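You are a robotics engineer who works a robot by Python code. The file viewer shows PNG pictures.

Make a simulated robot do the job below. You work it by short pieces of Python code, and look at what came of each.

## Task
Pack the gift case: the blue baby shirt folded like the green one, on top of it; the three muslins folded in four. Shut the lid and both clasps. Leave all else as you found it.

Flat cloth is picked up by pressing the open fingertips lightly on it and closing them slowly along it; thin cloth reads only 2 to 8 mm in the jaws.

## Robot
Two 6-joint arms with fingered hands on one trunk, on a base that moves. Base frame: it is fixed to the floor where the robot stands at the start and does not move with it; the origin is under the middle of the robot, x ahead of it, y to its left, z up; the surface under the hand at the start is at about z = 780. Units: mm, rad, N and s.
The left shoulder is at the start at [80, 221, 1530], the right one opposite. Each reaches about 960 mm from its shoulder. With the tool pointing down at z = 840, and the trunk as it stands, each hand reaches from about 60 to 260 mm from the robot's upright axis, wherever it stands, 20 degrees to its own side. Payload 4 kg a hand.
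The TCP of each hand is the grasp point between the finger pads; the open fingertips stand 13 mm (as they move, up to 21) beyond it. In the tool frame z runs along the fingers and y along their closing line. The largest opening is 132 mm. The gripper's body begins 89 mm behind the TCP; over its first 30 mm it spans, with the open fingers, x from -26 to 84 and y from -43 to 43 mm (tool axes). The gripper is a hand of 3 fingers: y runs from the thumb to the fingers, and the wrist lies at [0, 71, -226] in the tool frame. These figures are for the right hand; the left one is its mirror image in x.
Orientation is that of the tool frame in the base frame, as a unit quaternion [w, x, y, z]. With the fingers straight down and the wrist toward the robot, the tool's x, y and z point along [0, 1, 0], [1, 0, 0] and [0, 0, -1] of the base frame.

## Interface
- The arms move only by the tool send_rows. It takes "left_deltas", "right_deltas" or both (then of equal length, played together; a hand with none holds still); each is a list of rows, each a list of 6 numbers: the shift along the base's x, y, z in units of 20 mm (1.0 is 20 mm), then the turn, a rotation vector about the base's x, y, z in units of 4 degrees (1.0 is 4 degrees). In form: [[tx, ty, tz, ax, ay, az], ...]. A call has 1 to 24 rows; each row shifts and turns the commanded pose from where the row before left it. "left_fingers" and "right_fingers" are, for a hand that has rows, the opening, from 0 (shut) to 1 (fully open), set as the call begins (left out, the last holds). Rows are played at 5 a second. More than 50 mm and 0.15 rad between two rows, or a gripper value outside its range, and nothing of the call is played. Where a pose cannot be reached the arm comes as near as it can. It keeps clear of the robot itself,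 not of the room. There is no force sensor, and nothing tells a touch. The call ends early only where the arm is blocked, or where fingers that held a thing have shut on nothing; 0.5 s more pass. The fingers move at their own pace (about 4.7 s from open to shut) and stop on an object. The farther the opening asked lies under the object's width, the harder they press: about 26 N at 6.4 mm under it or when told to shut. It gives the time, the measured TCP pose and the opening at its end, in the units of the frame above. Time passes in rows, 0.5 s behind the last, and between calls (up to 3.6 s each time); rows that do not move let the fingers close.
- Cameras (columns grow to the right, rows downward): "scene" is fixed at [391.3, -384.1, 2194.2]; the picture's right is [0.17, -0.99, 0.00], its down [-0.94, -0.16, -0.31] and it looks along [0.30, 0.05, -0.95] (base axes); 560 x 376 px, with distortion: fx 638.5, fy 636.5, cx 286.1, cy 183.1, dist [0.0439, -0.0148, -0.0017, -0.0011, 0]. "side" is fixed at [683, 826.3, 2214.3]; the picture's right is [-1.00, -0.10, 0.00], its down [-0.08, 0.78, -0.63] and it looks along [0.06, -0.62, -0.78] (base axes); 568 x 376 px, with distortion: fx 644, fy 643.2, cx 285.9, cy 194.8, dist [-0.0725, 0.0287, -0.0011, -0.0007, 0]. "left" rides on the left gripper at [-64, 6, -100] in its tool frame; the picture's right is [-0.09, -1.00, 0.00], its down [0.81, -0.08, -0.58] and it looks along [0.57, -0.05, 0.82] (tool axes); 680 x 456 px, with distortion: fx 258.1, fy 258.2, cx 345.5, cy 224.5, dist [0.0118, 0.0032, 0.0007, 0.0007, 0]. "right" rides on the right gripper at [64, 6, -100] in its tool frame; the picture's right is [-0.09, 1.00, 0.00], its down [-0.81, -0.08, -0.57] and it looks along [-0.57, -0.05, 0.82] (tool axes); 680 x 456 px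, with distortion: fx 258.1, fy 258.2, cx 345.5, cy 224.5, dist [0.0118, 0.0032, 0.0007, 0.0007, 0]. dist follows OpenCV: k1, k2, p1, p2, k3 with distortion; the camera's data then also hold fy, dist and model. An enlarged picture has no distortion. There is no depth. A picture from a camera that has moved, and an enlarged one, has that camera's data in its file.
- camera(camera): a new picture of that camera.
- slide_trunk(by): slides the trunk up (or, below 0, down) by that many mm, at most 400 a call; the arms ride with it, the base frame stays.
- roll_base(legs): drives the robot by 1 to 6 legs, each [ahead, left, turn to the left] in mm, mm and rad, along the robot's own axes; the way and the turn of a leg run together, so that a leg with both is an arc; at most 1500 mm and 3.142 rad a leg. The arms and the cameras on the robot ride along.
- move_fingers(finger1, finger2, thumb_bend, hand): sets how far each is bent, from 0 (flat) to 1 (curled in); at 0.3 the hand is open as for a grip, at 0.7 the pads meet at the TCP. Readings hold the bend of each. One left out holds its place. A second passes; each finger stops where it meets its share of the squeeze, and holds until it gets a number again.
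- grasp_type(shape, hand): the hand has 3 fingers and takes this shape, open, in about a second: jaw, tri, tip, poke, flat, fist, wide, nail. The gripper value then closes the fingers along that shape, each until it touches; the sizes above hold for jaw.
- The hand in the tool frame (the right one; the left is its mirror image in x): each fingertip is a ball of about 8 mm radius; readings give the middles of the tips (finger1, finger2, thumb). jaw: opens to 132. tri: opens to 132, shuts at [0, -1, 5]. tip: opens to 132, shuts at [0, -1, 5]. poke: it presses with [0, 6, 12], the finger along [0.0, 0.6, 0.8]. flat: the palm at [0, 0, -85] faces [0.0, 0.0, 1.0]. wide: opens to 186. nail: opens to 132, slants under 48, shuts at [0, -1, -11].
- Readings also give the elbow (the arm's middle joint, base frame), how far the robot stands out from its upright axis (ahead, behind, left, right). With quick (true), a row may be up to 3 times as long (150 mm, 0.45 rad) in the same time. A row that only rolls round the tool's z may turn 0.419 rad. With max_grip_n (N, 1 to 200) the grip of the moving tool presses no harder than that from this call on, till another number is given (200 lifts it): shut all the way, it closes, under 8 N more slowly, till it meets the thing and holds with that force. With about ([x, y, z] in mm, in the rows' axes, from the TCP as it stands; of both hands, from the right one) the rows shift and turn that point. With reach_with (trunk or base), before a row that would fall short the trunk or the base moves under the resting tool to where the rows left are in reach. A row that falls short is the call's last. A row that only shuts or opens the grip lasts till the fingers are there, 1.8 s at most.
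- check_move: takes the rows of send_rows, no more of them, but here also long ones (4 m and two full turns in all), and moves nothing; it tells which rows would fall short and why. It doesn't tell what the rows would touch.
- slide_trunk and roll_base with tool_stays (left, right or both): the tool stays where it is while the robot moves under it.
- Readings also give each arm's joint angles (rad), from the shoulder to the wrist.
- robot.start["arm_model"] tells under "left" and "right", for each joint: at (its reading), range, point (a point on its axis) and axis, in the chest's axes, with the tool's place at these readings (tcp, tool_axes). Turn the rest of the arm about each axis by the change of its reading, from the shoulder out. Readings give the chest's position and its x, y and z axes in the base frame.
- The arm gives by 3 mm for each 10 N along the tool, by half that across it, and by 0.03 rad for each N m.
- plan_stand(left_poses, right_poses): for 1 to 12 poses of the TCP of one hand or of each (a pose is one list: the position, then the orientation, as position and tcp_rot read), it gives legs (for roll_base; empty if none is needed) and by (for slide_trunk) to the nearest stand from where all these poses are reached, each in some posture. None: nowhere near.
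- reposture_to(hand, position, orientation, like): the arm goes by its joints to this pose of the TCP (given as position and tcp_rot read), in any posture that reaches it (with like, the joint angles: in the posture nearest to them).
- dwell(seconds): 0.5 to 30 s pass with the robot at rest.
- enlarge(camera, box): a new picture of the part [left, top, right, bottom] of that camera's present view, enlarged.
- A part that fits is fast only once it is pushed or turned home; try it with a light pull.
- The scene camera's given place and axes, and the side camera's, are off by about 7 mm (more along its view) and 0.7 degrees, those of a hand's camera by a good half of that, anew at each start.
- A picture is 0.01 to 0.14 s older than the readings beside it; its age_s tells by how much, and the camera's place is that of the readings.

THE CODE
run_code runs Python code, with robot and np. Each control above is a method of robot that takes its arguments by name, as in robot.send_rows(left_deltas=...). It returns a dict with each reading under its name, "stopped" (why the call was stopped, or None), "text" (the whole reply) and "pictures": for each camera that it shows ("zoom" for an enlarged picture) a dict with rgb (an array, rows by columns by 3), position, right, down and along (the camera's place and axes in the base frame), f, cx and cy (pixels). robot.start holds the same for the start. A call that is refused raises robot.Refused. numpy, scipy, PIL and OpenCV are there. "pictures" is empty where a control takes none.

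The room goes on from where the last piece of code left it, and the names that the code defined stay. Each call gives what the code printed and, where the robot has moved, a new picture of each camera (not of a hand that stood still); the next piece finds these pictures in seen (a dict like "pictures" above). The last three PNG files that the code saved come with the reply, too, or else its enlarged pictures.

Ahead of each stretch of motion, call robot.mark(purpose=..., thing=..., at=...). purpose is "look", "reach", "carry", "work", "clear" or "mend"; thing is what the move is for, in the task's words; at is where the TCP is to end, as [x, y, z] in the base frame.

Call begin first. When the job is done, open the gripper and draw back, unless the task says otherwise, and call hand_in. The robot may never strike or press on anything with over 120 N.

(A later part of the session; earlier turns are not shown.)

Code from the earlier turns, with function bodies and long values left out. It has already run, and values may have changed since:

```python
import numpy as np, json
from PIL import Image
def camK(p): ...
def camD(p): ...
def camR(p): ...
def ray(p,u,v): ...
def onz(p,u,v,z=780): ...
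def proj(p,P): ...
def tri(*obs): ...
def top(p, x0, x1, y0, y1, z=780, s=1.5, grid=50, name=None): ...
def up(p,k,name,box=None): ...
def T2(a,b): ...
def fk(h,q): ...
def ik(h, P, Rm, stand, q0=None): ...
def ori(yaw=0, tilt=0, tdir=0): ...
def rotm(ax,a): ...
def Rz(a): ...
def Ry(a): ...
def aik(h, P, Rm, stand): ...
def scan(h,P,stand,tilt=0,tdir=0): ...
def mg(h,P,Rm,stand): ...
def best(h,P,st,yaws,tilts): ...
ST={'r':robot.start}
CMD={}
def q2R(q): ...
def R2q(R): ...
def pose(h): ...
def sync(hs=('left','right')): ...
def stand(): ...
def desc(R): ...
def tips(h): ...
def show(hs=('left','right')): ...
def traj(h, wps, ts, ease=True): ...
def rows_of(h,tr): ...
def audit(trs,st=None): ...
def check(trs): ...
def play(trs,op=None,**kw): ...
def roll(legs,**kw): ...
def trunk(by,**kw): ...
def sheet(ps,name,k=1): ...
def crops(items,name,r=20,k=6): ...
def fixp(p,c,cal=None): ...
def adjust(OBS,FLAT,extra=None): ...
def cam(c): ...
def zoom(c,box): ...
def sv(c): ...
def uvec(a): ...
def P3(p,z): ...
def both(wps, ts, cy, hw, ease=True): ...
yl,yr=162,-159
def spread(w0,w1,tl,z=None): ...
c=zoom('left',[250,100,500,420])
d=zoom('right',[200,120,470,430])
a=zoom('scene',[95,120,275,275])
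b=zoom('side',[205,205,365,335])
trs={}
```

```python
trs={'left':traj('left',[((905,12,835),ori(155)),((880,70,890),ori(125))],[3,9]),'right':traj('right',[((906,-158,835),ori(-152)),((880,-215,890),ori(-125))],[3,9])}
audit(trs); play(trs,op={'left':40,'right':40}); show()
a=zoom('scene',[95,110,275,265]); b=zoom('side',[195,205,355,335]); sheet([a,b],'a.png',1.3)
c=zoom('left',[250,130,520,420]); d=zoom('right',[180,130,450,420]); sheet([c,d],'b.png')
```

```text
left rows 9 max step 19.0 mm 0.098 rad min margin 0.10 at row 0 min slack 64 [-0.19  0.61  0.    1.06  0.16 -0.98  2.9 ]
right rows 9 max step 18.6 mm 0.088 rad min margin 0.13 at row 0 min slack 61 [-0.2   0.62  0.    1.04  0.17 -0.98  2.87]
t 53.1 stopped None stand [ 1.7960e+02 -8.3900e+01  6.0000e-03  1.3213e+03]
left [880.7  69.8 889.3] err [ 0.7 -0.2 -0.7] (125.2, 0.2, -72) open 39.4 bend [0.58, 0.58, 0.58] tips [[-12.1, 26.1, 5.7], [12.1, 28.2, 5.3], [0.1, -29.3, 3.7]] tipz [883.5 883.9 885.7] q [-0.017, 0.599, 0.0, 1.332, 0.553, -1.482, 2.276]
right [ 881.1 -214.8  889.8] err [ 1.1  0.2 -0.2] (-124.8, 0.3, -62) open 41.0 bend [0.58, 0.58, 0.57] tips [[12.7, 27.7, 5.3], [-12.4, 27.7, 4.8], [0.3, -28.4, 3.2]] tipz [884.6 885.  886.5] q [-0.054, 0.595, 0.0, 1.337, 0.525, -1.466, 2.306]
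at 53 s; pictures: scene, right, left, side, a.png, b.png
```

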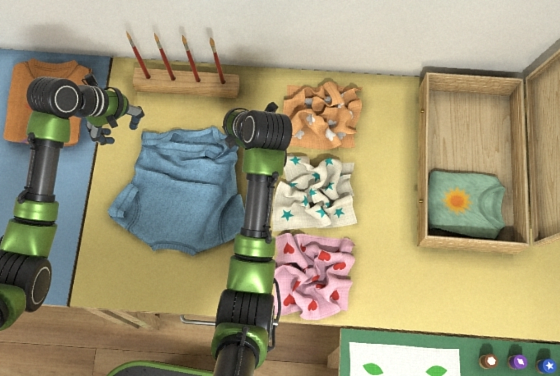

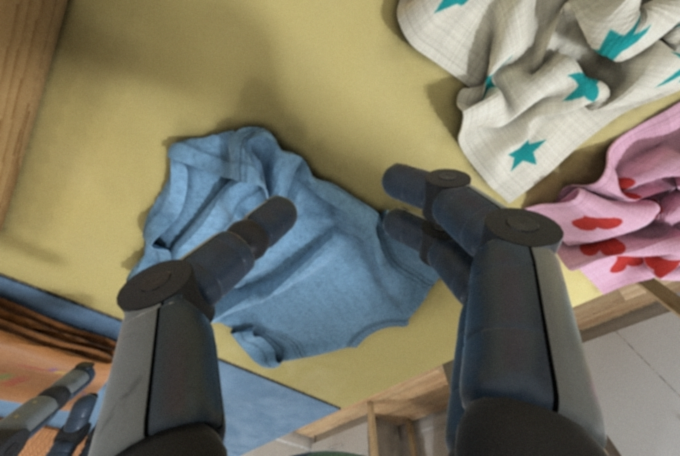

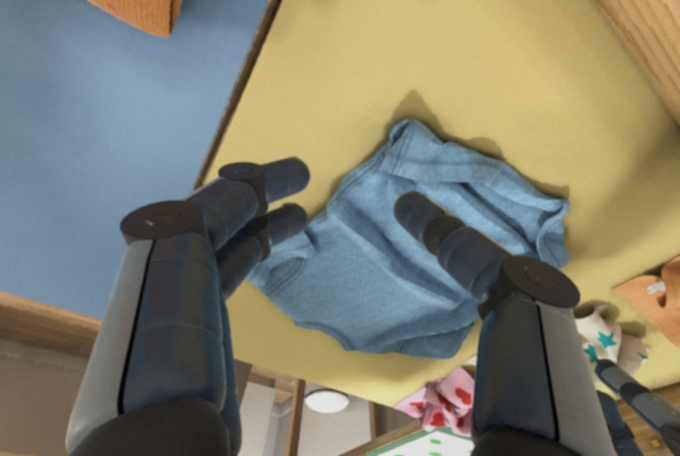

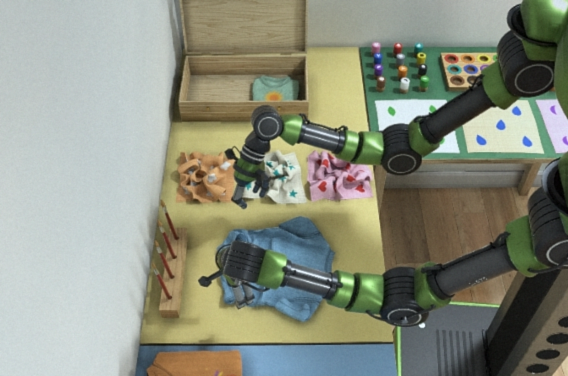

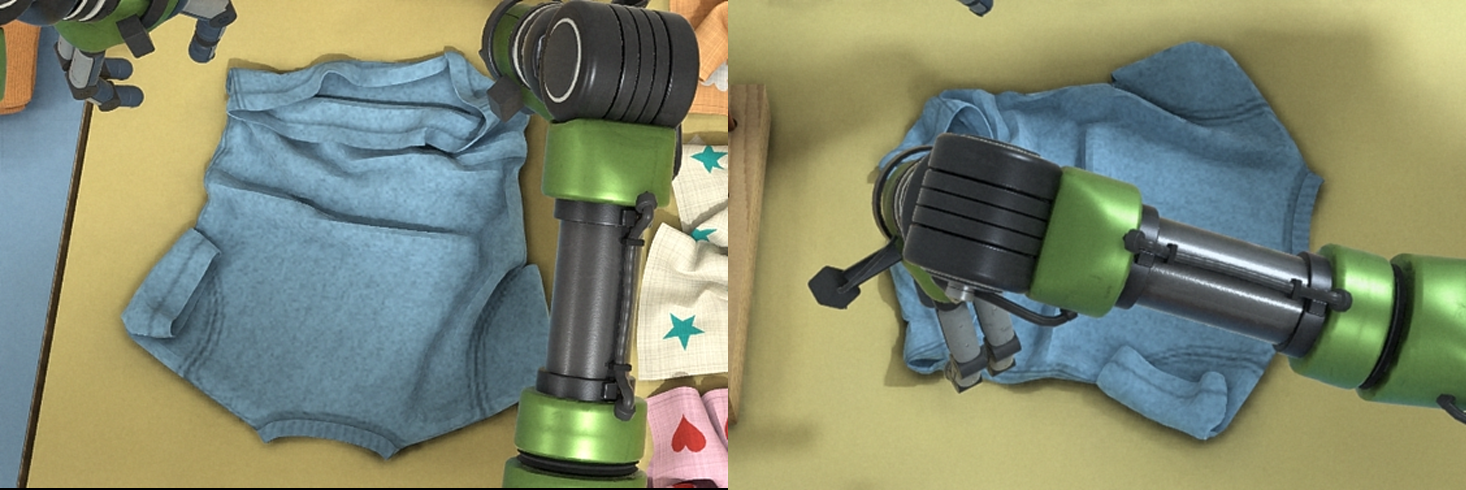

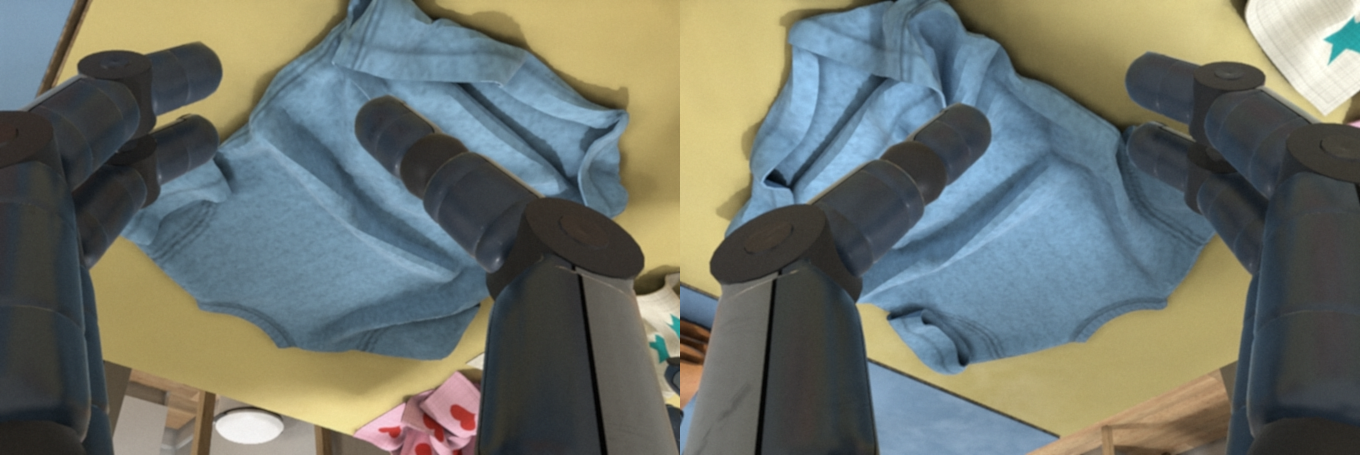

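```python
zl=zoom('left',[355,105,475,205]); zr=zoom('right',[160,110,310,220]); zs=zoom('scene',[135,118,245,178]); zd=zoom('side',[212,222,300,310])
sheet([zl,zr],'a.png'); up(zs,2.2,'b.png'); up(zd,2,'c.png')
```

```text
at 53 s; pictures: a.png, b.png, c.png
```

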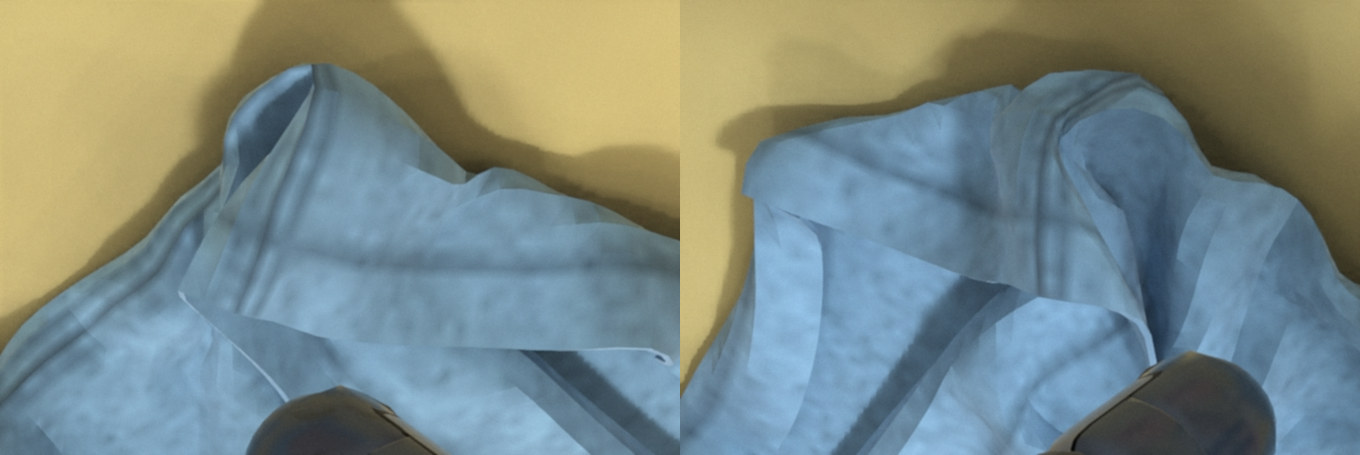

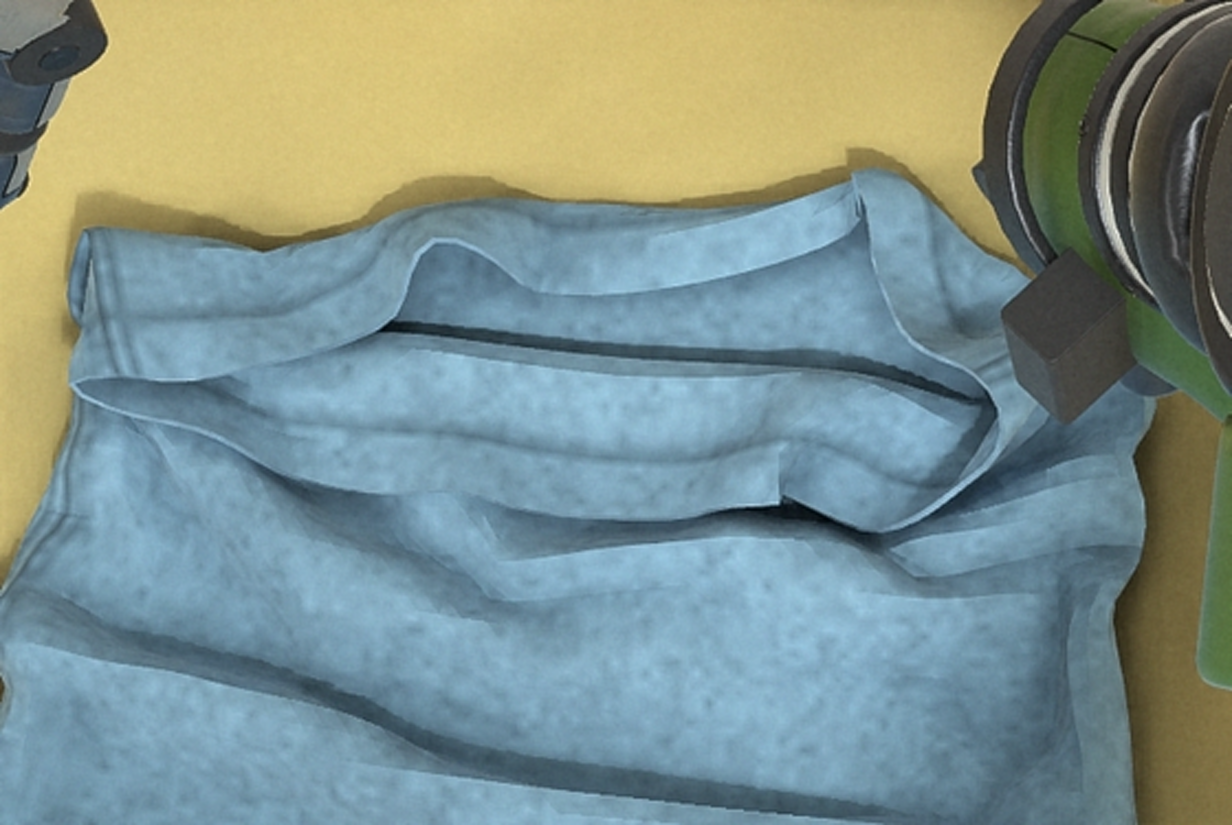

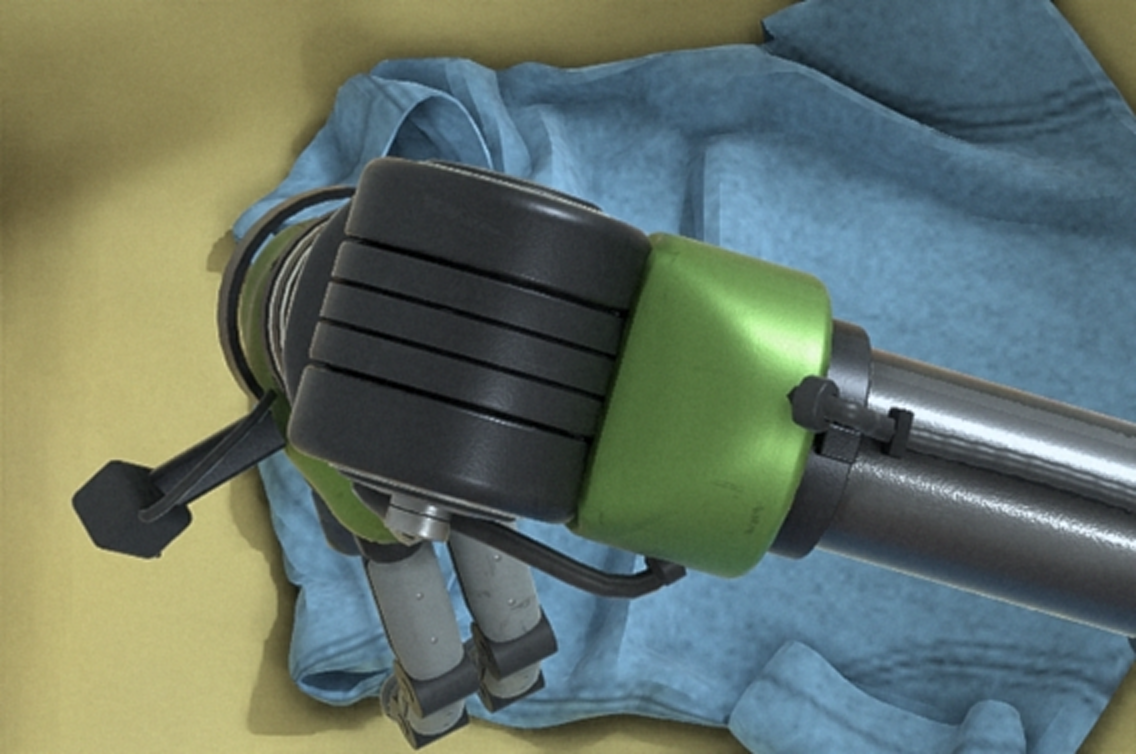

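```python
k=2.2
print('L seam end',tri((zl,238,310),(zs,124/k,377/k)))
print('L corner tip',tri((zl,181,293),(zs,72/k,384/k)))
print('L loop top',tri((zl,315,66),(zs,88/k,230/k)))
print('L hem stitch x seam',tri((zl,262,245),(zs,112/k,320/k)))
print('R seam end',tri((zr,362,296),(zs,975/k,378/k)))
print('R hem kink',tri((zr,465,325),(zs,995/k,440/k)))
print('R far peak',tri((zr,68,192),(zs,853/k,175/k)))
for z in (795,805,815): print(z,'R seam end',onz(zr,362,296,z).round(),'seam mid',onz(zr,370,150,z).round(),'seam far',onz(zr,430,78,z).round())
```

```text
L seam end (array([887. ,  29.6, 802.9]), [0.3, 0.3])
L corner tip (array([883.2,  39.5, 804.1]), [0.2, 0.2])
L loop top (array([921.2,  47.1, 795.3]), [0.5, 0.5])
L hem stitch x seam (array([898.1,  35.1, 804.1]), [0.3, 0.3])
R seam end (array([ 914.5, -145.5,  810.6]), [1.1, 1.1])
R hem kink (array([ 899.9, -153.9,  811.4]), [0.8, 0.8])
R far peak (array([ 962.2, -108.2,  791.7]), [0.4, 0.4])
795 R seam end [ 914. -135.  795.] seam mid [ 931. -159.  795.] seam far [ 932. -178.  795.]
805 R seam end [ 915. -141.  805.] seam mid [ 931. -165.  805.] seam far [ 932. -182.  805.]
815 R seam end [ 916. -147.  815.] seam mid [ 931. -170.  815.] seam far [ 932. -186.  815.]
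at 53 s; pictures: none, as the robot has not moved
```

```python
robot.mark(purpose='mend',thing='blue baby shirt',at=[893,34,802])
gL=np.array([894,34,802.]); gR=np.array([920,-152,807.])
trs={'left':traj('left',[(gL+[-2,6,35],ori(105)),(gL,None)],[5,10]),'right':traj('right',[(gR+[-4,-6,35],ori(-138)),(gR,None)],[5,10])}
audit(trs); play(trs,op={'left':34,'right':36}); show()
c=zoom('left',[250,110,480,290]); d=zoom('right',[220,110,450,290]); sheet([c,d],'b.png')
```

```text
left rows 10 max step 16.0 mm 0.078 rad min margin 0.54 at row 0 min slack 37 [-0.03  0.61  0.    1.27  0.57 -1.46  2.23]
right rows 10 max step 23.3 mm 0.050 rad min margin 0.49 at row 4 min slack 42 [-0.16  0.68  0.    1.04  0.4  -1.13  2.51]
t 55.5 stopped None stand [ 1.7970e+02 -8.3900e+01  6.0000e-03  1.3213e+03]
left [894.3  33.6 801.6] err [ 0.3 -0.4 -0.4] (105.2, 0.2, 143) open 33.6 bend [0.6, 0.6, 0.6] tips [[-12.5, 24.9, 4.8], [11.4, 24.5, 6.1], [-0.7, -25.6, 3.5]] tipz [796.8 795.6 798. ] q [-0.061, 0.7, 0.0, 0.895, 0.668, -1.386, 1.836]
right [ 920.5 -151.7  806.1] err [ 0.5  0.3 -0.9] (-137.8, 0.5, -128) open 35.5 bend [0.59, 0.59, 0.59] tips [[11.7, 25.7, 4.5], [-11.3, 25.5, 5.0], [-0.6, -26.6, 4.0]] tipz [801.8 801.3 801.9] q [-0.171, 0.695, 0.0, 0.922, 0.401, -1.037, 2.478]
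at 55 s; pictures: scene, right, left, side, b.png
```

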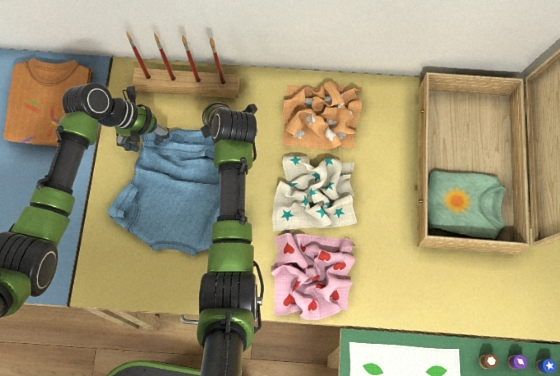

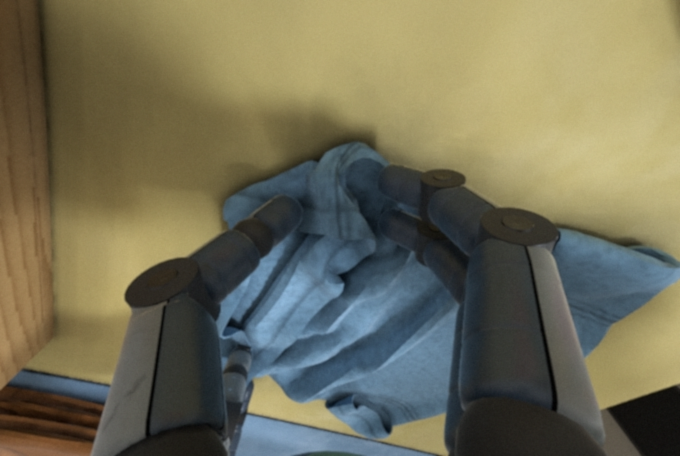

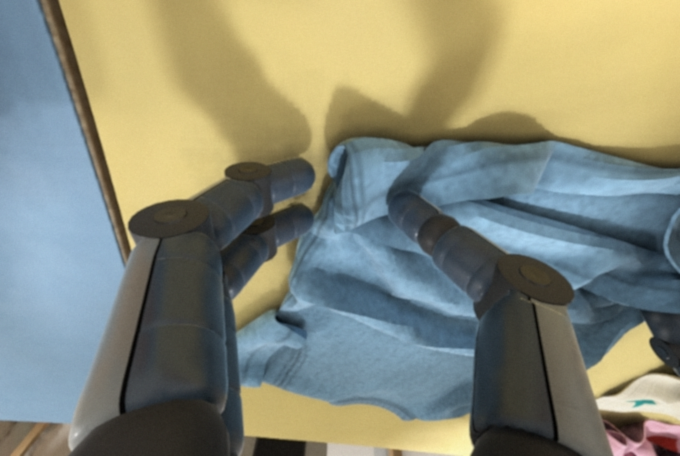

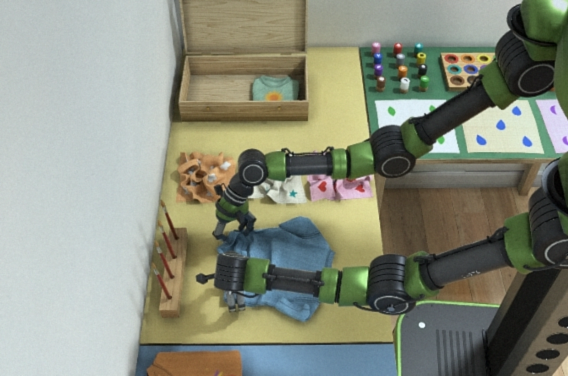

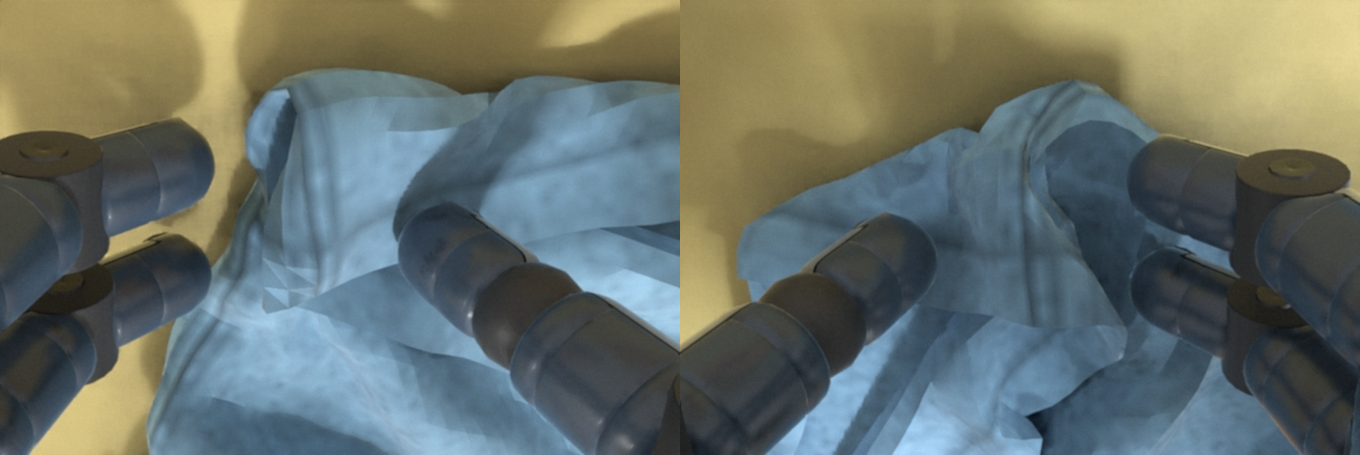

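```python
eL=gL+[0,-4,-2.5]; eR=gR+[0,0,-1]
trs={'left':traj('left',[(gL+[0,-1,-2.5],None),(eL,None),(eL,None)],[1,5,8],ease=False),'right':traj('right',[(eR,None),(eR,None)],[2,8],ease=False)}
play(trs,op={'left':0,'right':0}); show()
trs={'left':traj('left',[(eL+[6,2,34],ori(110))],[4]),'right':traj('right',[(eR+[0,-10,28],ori(-132))],[4])}
play(trs); show()
c=zoom('left',[250,110,480,290]); d=zoom('right',[220,110,450,290]); sheet([c,d],'b.png')
```

```text
t 57.6 stopped None stand [ 1.7970e+02 -8.3900e+01  6.0000e-03  1.3213e+03]
left [894.9  29.7 798.9] err [ 0.9 -0.3 -0.6] (105.1, 0.1, -172) open 0.0 bend [0.71, 0.71, 0.7] tips [[-11.7, 5.2, 5.9], [11.5, 4.7, 7.1], [1.5, -9.4, 3.9]] tipz [793.  791.8 795. ] q [-0.066, 0.705, 0.0, 0.881, 0.67, -1.374, 1.833]
right [ 921.1 -151.9  805.2] err [ 1.1  0.1 -0.8] (-137.8, 0.3, -114) open 0.0 bend [0.7, 0.71, 0.7] tips [[11.6, 7.6, 5.7], [-11.7, 5.8, 6.1], [0.3, -5.2, 5.3]] tipz [799.6 799.1 799.9] q [-0.171, 0.696, 0.0, 0.915, 0.403, -1.031, 2.475]
t 59.0 stopped None stand [ 1.7970e+02 -8.3900e+01  6.0000e-03  1.3213e+03]
left [900.3  31.3 833.1] err [ 0.3 -0.7 -0.4] (110.1, 0.1, 10) open 0.0 bend [0.71, 0.71, 0.7] tips [[-11.7, 5.2, 5.9], [11.5, 4.7, 7.1], [1.5, -9.4, 3.9]] tipz [827.2 826.  829.2] q [-0.068, 0.693, 0.0, 1.004, 0.637, -1.401, 1.97]
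right [ 920.6 -161.5  833.1] err [ 0.6  0.5 -0.9] (-131.8, 0.5, -111) open 0.0 bend [0.7, 0.71, 0.7] tips [[11.6, 7.6, 5.7], [-11.7, 5.8, 6.1], [0.3, -5.2, 5.3]] tipz [827.5 827.  827.8] q [-0.147, 0.702, 0.0, 0.988, 0.457, -1.157, 2.379]
at 59 s; pictures: scene, right, left, side, b.png
```

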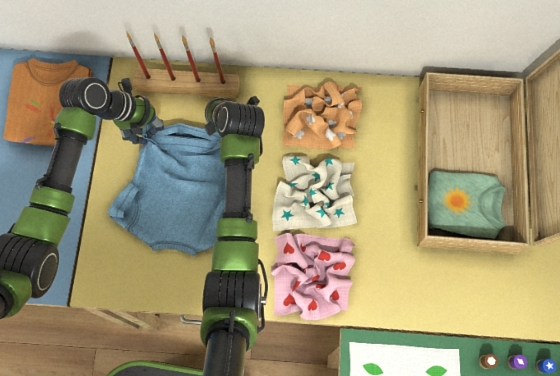

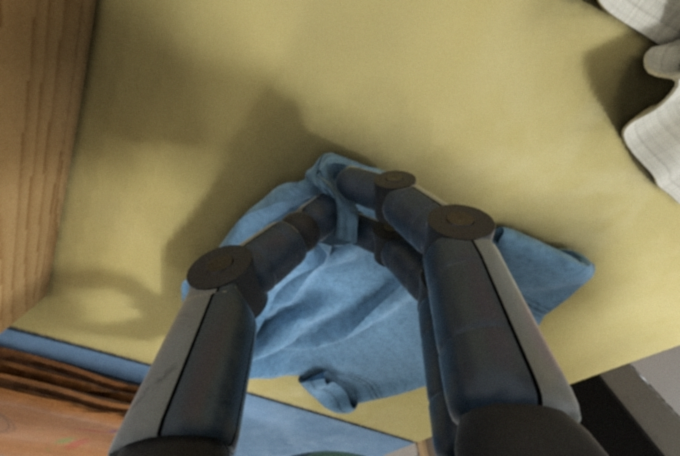

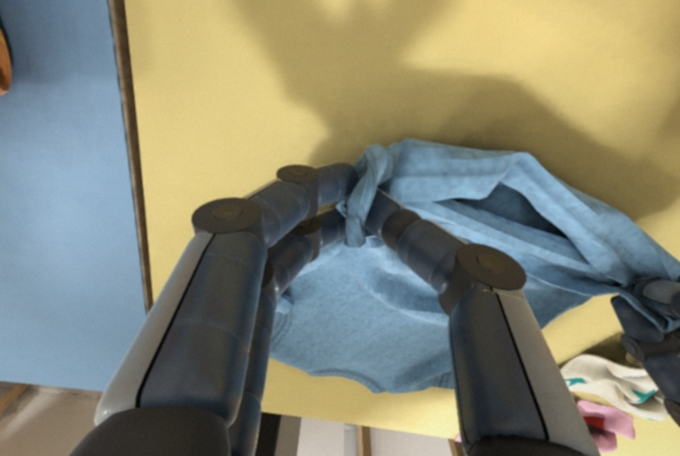

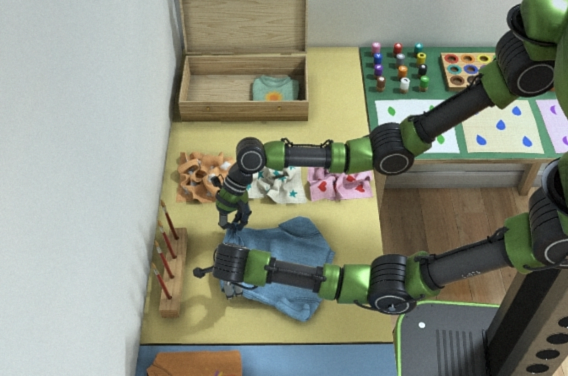

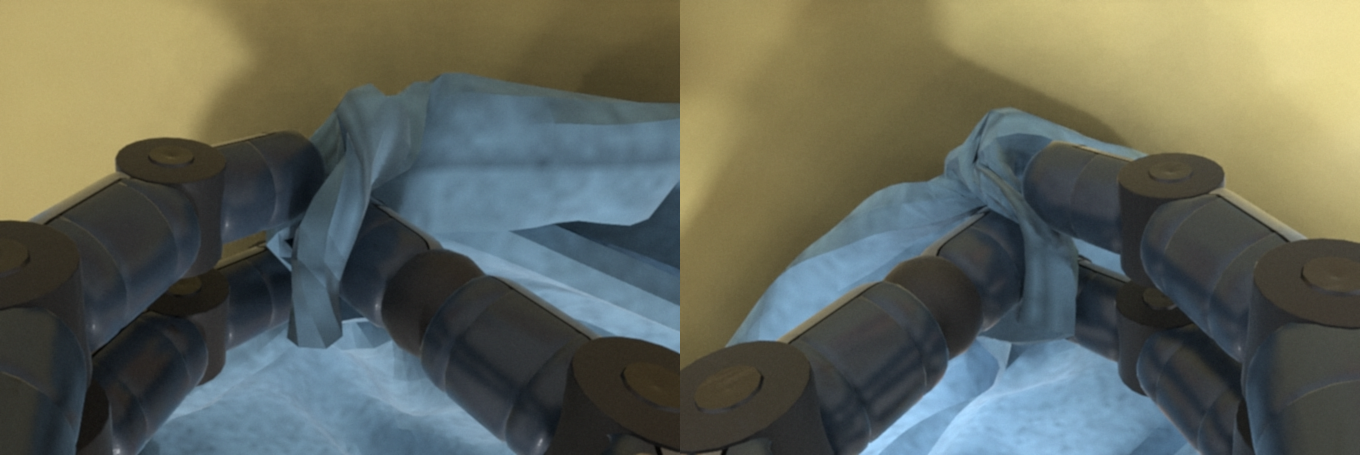

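```python
cy=-84
trs=both([(905,880,120,0),(915,935,128,0)],[4,9],cy,119); audit(trs); play(trs); show()
```

```text
left rows 9 max step 13.3 mm 0.049 rad min margin 0.57 at row 8 min slack 53 [-0.08  0.74  0.    1.2   0.5  -1.44  2.37]
right rows 9 max step 21.3 mm 0.059 rad min margin 0.56 at row 8 min slack 56 [-0.07  0.73  0.    1.22  0.5  -1.45  2.37]
t 61.5 stopped None stand [ 1.7970e+02 -8.3900e+01  6.0000e-03  1.3213e+03]
left [915.3  33.2 934.8] err [ 0.3 -1.8 -0.2] (128.2, 0.4, -105) open 0.0 bend [0.71, 0.71, 0.7] tips [[-12.4, 5.7, 5.4], [11.5, 4.7, 7.1], [1.5, -9.4, 3.9]] tipz [929.3 927.7 930.9] q [-0.08, 0.731, 0.0, 1.23, 0.503, -1.459, 2.386]
right [ 915.1 -201.3  935.1] err [0.1 1.7 0.1] (-127.3, 0.2, 116) open 0.0 bend [0.7, 0.71, 0.7] tips [[11.6, 7.6, 5.7], [-11.3, 4.2, 5.4], [0.3, -5.2, 5.3]] tipz [929.4 929.7 929.8] q [-0.073, 0.726, 0.0, 1.243, 0.504, -1.468, 2.379]
at 62 s; pictures: scene, right, left, side
```

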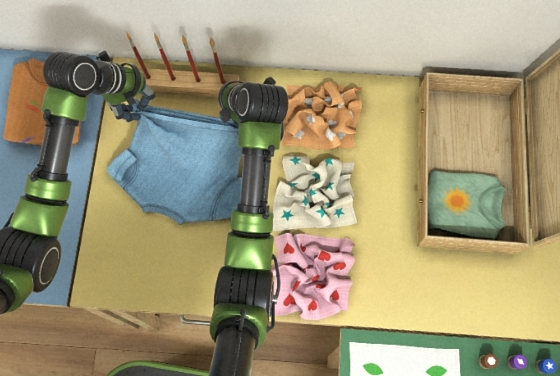

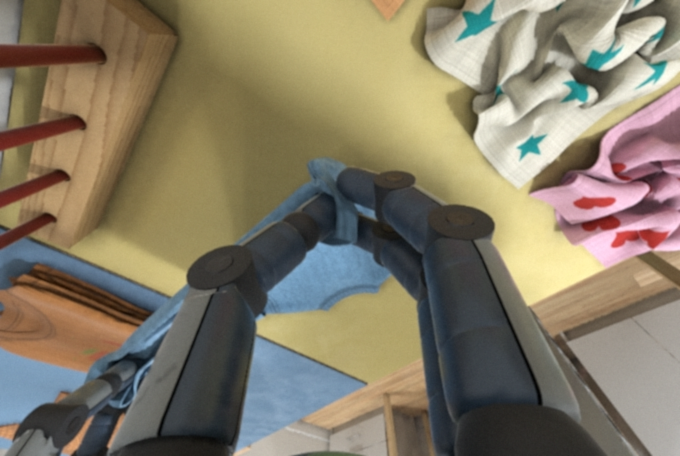

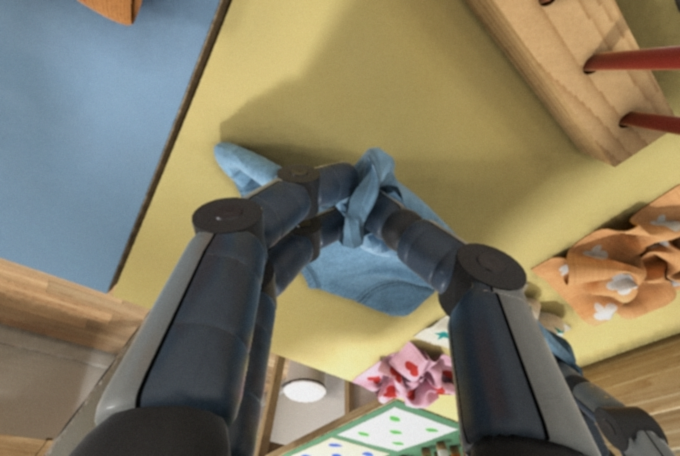

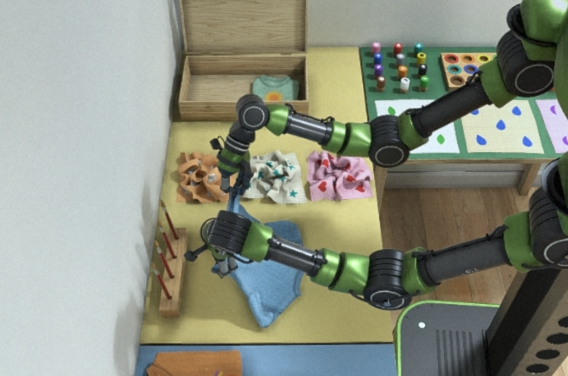

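```python
a=zoom('scene',[95,90,275,245]); b=zoom('side',[185,205,345,335]); sheet([a,b],'a.png',1.3)
i1=top(a,680,1000,-300,170,z=783,s=1.5); i2=top(b,680,1000,-300,170,z=783,s=1.5); Image.fromarray(np.concatenate([i1,i2],1)).save('b.png')
```

```text
at 62 s; pictures: a.png, b.png
```

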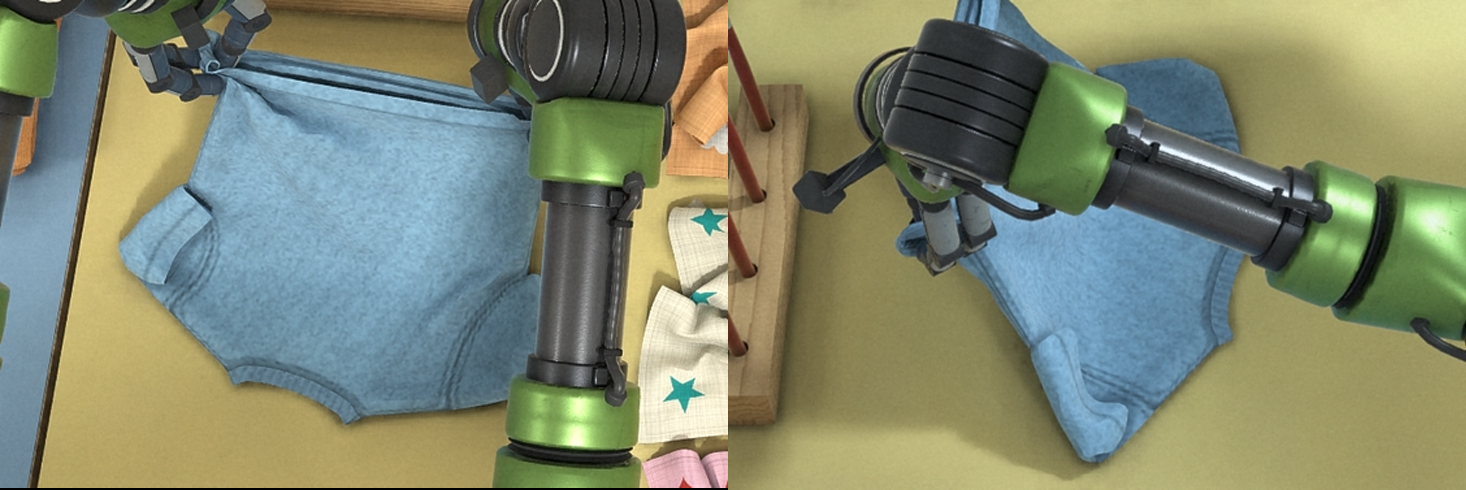

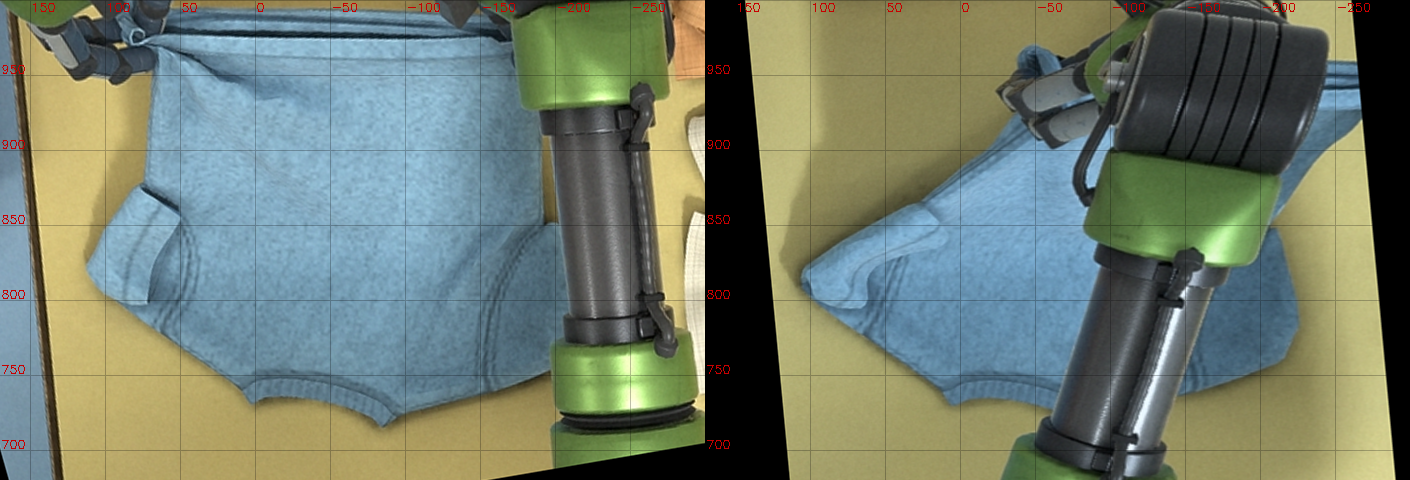

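```python
robot.mark(purpose='mend',thing='blue baby shirt',at=[610,28,797])
trs={'left':traj('left',[((850,42,875),None),((797,54,818),None),((794,55,797),None)],[4,8,12]),'right':traj('right',[((830,-178,875),None),((757,-161,818),None),((754,-160,797),None)],[4,8,12])}
audit(trs); play(trs); show()
trs={'left':traj('left',[((734,46,797),None)],[6]),'right':traj('right',[((706,-170,797),None)],[6])}
audit(trs); play(trs); show()
```

```text
left rows 12 max step 25.9 mm 0.000 rad min margin 0.56 at row 1 min slack 93 [-0.08  0.64  0.    1.31  0.5  -1.45  2.38]
right rows 12 max step 31.7 mm 0.000 rad min margin 0.55 at row 6 min slack 98 [-0.18  0.26  0.    1.67  0.45 -1.38  2.46]
t 64.3 stopped None stand [ 1.7970e+02 -8.3900e+01  6.0000e-03  1.3215e+03]
left [795.1  54.5 800.8] err [ 1.1 -0.5  3.8] (128.2, 0.4, -52) open 0.0 bend [0.71, 0.71, 0.71] tips [[-12.4, 5.7, 5.4], [11.5, 4.7, 7.1], [-0.4, -8.5, 4.6]] tipz [795.4 793.7 796.3] q [-0.056, 0.305, 0.0, 1.525, 0.524, -1.353, 2.3]
right [ 754.3 -159.   798.5] err [0.3 1.  1.5] (-127.4, 0.2, 26) open 0.0 bend [0.7, 0.71, 0.7] tips [[11.6, 7.6, 5.7], [-11.3, 4.2, 5.4], [0.3, -5.2, 5.3]] tipz [792.8 793.1 793.2] q [-0.195, 0.216, 0.0, 1.644, 0.45, -1.319, 2.435]
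left rows 6 max step 12.1 mm 0.000 rad min margin 0.63 at row 5 min slack 150 [-0.09  0.15  0.    1.72  0.5  -1.38  2.35]
right rows 6 max step 9.8 mm 0.000 rad min margin 0.56 at row 5 min slack 179 [-0.19  0.09  0.    1.8   0.45 -1.34  2.45]
t 66.1 stopped None stand [ 1.7970e+02 -8.3900e+01  6.0000e-03  1.3214e+03]
left [736.2  45.8 800.6] err [ 2.2 -0.2  3.6] (128.3, 0.4, -37) open 0.0 bend [0.71, 0.71, 0.71] tips [[-12.4, 5.7, 5.4], [11.5, 4.7, 7.1], [-0.4, -8.5, 4.6]] tipz [795.2 793.4 796.1] q [-0.084, 0.152, 0.0, 1.735, 0.503, -1.386, 2.351]
right [ 706.8 -169.2  798.5] err [0.8 0.8 1.5] (-127.4, 0.2, 26) open 0.0 bend [0.7, 0.71, 0.7] tips [[11.6, 7.6, 5.7], [-11.3, 4.2, 5.4], [0.3, -5.2, 5.3]] tipz [792.8 793.1 793.2] q [-0.194, 0.089, 0.0, 1.808, 0.449, -1.351, 2.449]
at 66 s; pictures: scene, right, left, side
```

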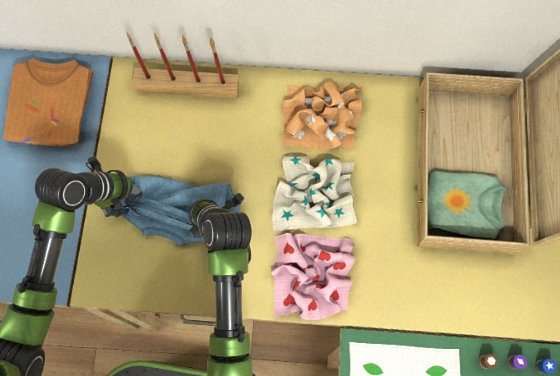

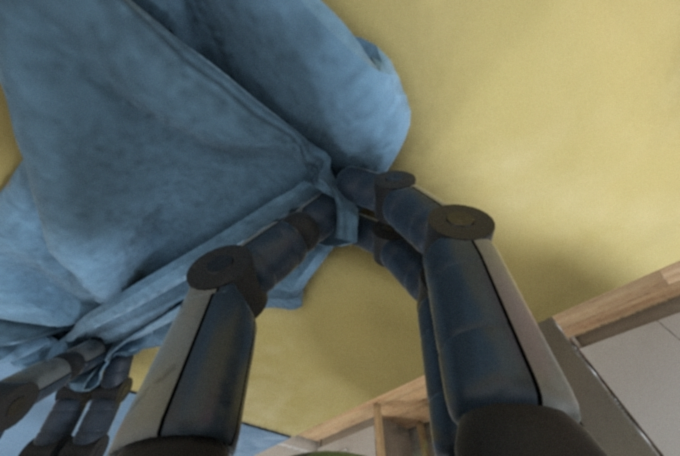

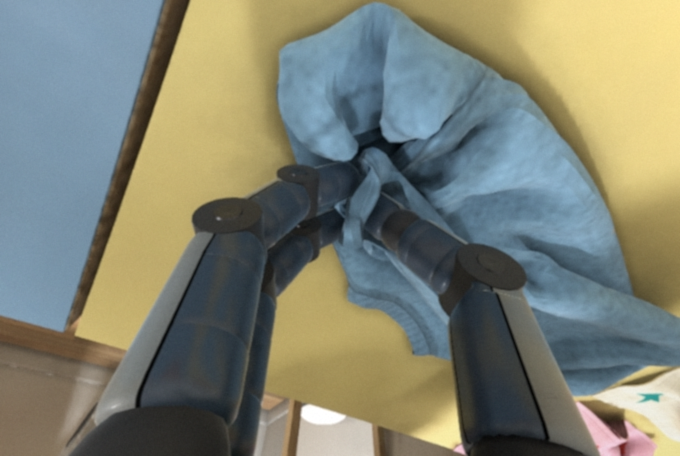

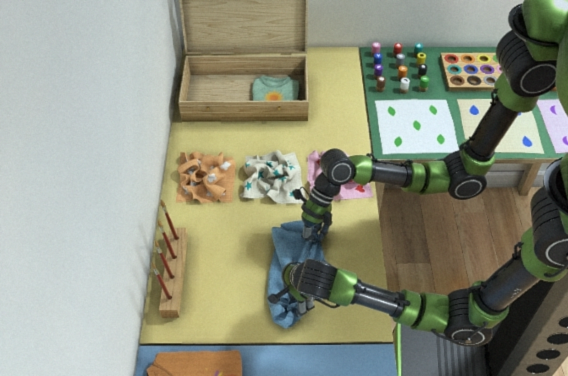

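```python
trs={'left':traj('left',[((600,32,798),None)],[10]),'right':traj('right',[((600,-187,796.5),None)],[10])}
audit(trs); play(trs); show()
a=zoom('scene',[95,150,275,305]); 
robot.mark(purpose='work',thing='blue baby shirt',at=[860,36,835])
cy=-78
trs=both([(606,830,128,0),(700,885,130,0),(790,875,135,-8)],[3,9,14],cy,113); audit(trs); play(trs); show()
up(a,1.5,'a.png')
```

```text
left rows 10 max step 15.0 mm 0.000 rad min margin 0.47 at row 9 min slack 201 [-0.17 -0.19  0.    2.1   0.46 -1.37  2.43]
right rows 10 max step 11.9 mm 0.000 rad min margin 0.47 at row 9 min slack 220 [-0.2  -0.2   0.    2.1   0.44 -1.35  2.46]
t 68.6 stopped None stand [ 1.7970e+02 -8.3900e+01  6.0000e-03  1.3214e+03]
left [601.3  30.9 800.7] err [ 1.3 -1.1  2.7] (128.3, 0.4, -37) open 0.0 bend [0.71, 0.71, 0.71] tips [[-12.4, 5.7, 5.4], [11.5, 4.7, 7.1], [-0.4, -8.5, 4.6]] tipz [795.3 793.5 796.2] q [-0.168, -0.194, 0.0, 2.11, 0.461, -1.377, 2.436]
right [ 600.1 -186.2  798.2] err [0.1 0.8 1.7] (-127.4, 0.3, 8) open 0.0 bend [0.7, 0.71, 0.7] tips [[11.6, 7.6, 5.7], [-11.3, 4.2, 5.4], [0.3, -5.2, 5.3]] tipz [792.5 792.8 792.9] q [-0.208, -0.195, 0.0, 2.103, 0.44, -1.356, 2.466]
left rows 14 max step 23.5 mm 0.035 rad min margin 0.40 at row 3 min slack 162 [-0.16 -0.13  0.    2.17  0.46 -1.49  2.48]
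right rows 14 max step 23.5 mm 0.035 rad min margin 0.40 at row 13 min slack 163 [-0.12  0.42  0.    1.59  0.42 -1.55  2.6 ]
t 72.1 stopped None stand [ 1.7960e+02 -8.3900e+01  6.0000e-03  1.3213e+03]
left [790.   34.3 875.2] err [ 0.  -0.7  0.2] (135.1, 8.0, -178) open 0.0 bend [0.71, 0.71, 0.71] tips [[-12.4, 5.7, 5.4], [11.5, 4.7, 7.1], [-0.4, -8.5, 4.6]] tipz [869.1 869.8 869.8] q [-0.105, 0.415, 0.0, 1.602, 0.433, -1.571, 2.592]
right [ 789.5 -190.4  875.2] err [-0.5  0.6  0.2] (-134.6, 8.0, -179) open 0.0 bend [0.7, 0.71, 0.7] tips [[11.6, 7.6, 5.7], [-11.3, 4.2, 5.4], [0.3, -5.2, 5.3]] tipz [869.2 871.4 869.4] q [-0.124, 0.415, 0.0, 1.602, 0.417, -1.567, 2.611]
at 72 s; pictures: scene, right, left, side, a.png
```

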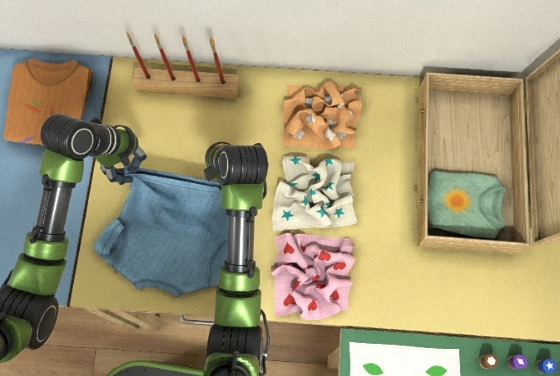

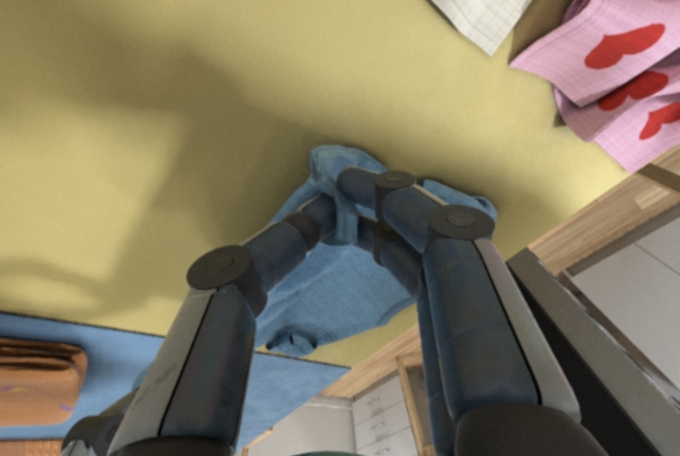

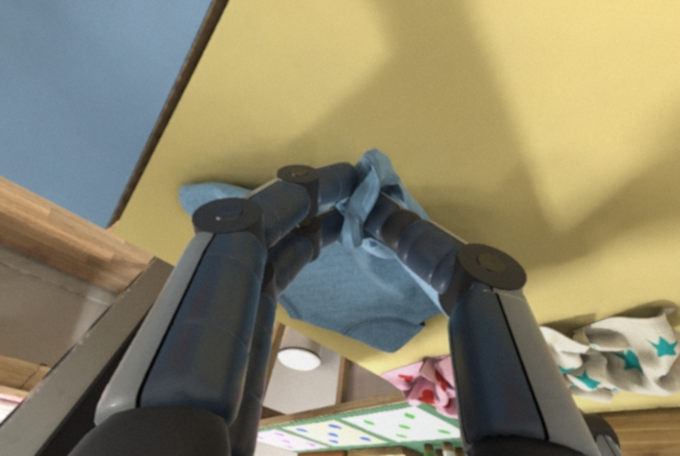

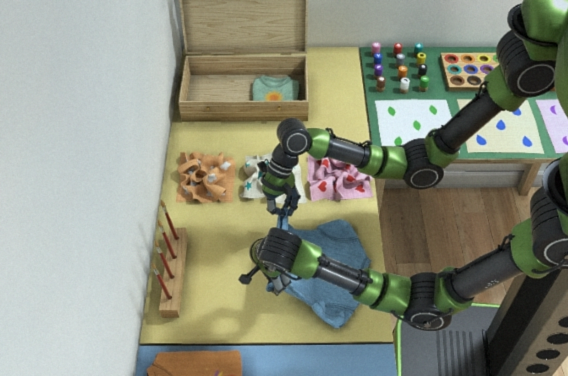

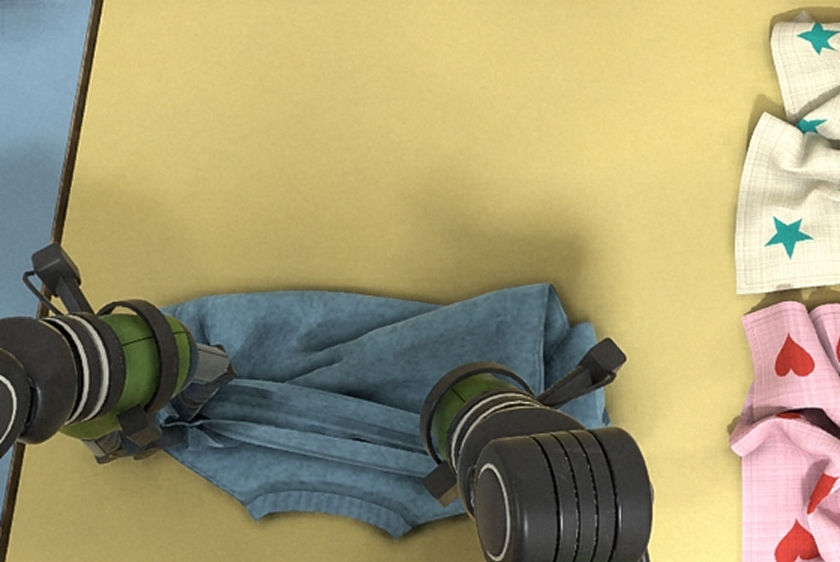

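```python
trs=both([(856,832,138,-26)],[8],cy,113); audit(trs); play(trs); show()
B1=[cam('left'),cam('right')]; sheet(B1,'a.png')
robot.mark(purpose='clear',thing='blue baby shirt',at=[885,50,870])
trs=both([(864,834,138,-24),(880,846,138,-16),(885,885,125,0)],[3,6,12],cy,116,ease=False); audit(trs); play(trs,op={'left':40,'right':40}); show()
```

```text
left rows 8 max step 11.3 mm 0.045 rad min margin 0.40 at row 2 min slack 19 [-0.1   0.54  0.    1.34  0.43 -1.55  2.6 ]
right rows 8 max step 11.3 mm 0.045 rad min margin 0.39 at row 2 min slack 20 [-0.11  0.54  0.    1.35  0.43 -1.54  2.61]
t 74.4 stopped None stand [ 1.7960e+02 -8.3900e+01  6.0000e-03  1.3213e+03]
left [856.5  34.  831.9] err [ 0.5 -1.  -0.1] (138.2, 26.0, -180) open 0.0 bend [0.71, 0.71, 0.71] tips [[-12.4, 5.7, 5.4], [11.5, 4.7, 7.1], [-0.4, -8.5, 4.6]] tipz [825.3 830.4 824.9] q [-0.089, 0.84, 0.0, 0.73, 0.44, -1.435, 2.569]
right [ 856.5 -190.   832. ] err [0.5 1.  0. ] (-137.9, 26.2, -180) open 0.0 bend [0.7, 0.71, 0.7] tips [[11.6, 7.6, 5.7], [-11.3, 4.2, 5.4], [0.3, -5.2, 5.3]] tipz [826.  831.9 825.4] q [-0.101, 0.84, 0.0, 0.728, 0.435, -1.429, 2.587]
left rows 12 max step 7.9 mm 0.060 rad min margin 0.45 at row 0 min slack 20 [-0.09  0.86  0.    0.68  0.44 -1.4   2.55]
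right rows 12 max step 7.9 mm 0.060 rad min margin 0.43 at row 0 min slack 21 [-0.09  0.85  0.    0.7   0.44 -1.4   2.57]
t 77.4 stopped None stand [ 1.7960e+02 -8.3900e+01  6.0000e-03  1.3213e+03]
left [885.   37.2 884.3] err [ 0.  -0.8 -0.7] (125.2, 0.3, -46) open 41.0 bend [0.58, 0.58, 0.58] tips [[-11.8, 28.3, 5.3], [12.1, 29.1, 4.7], [0.1, -29.1, 4.0]] tipz [878.9 879.5 880.4] q [-0.075, 0.609, 0.0, 1.295, 0.529, -1.433, 2.309]
right [ 884.3 -194.2  884.4] err [-0.7 -0.2 -0.6] (-124.9, 0.1, -107) open 40.6 bend [0.58, 0.58, 0.58] tips [[12.1, 27.5, 5.6], [-11.7, 27.5, 5.9], [0.0, -28.4, 4.6]] tipz [878.9 878.5 879.7] q [-0.087, 0.607, 0.0, 1.3, 0.517, -1.431, 2.327]
at 77 s; pictures: scene, right, left, side, a.png
```

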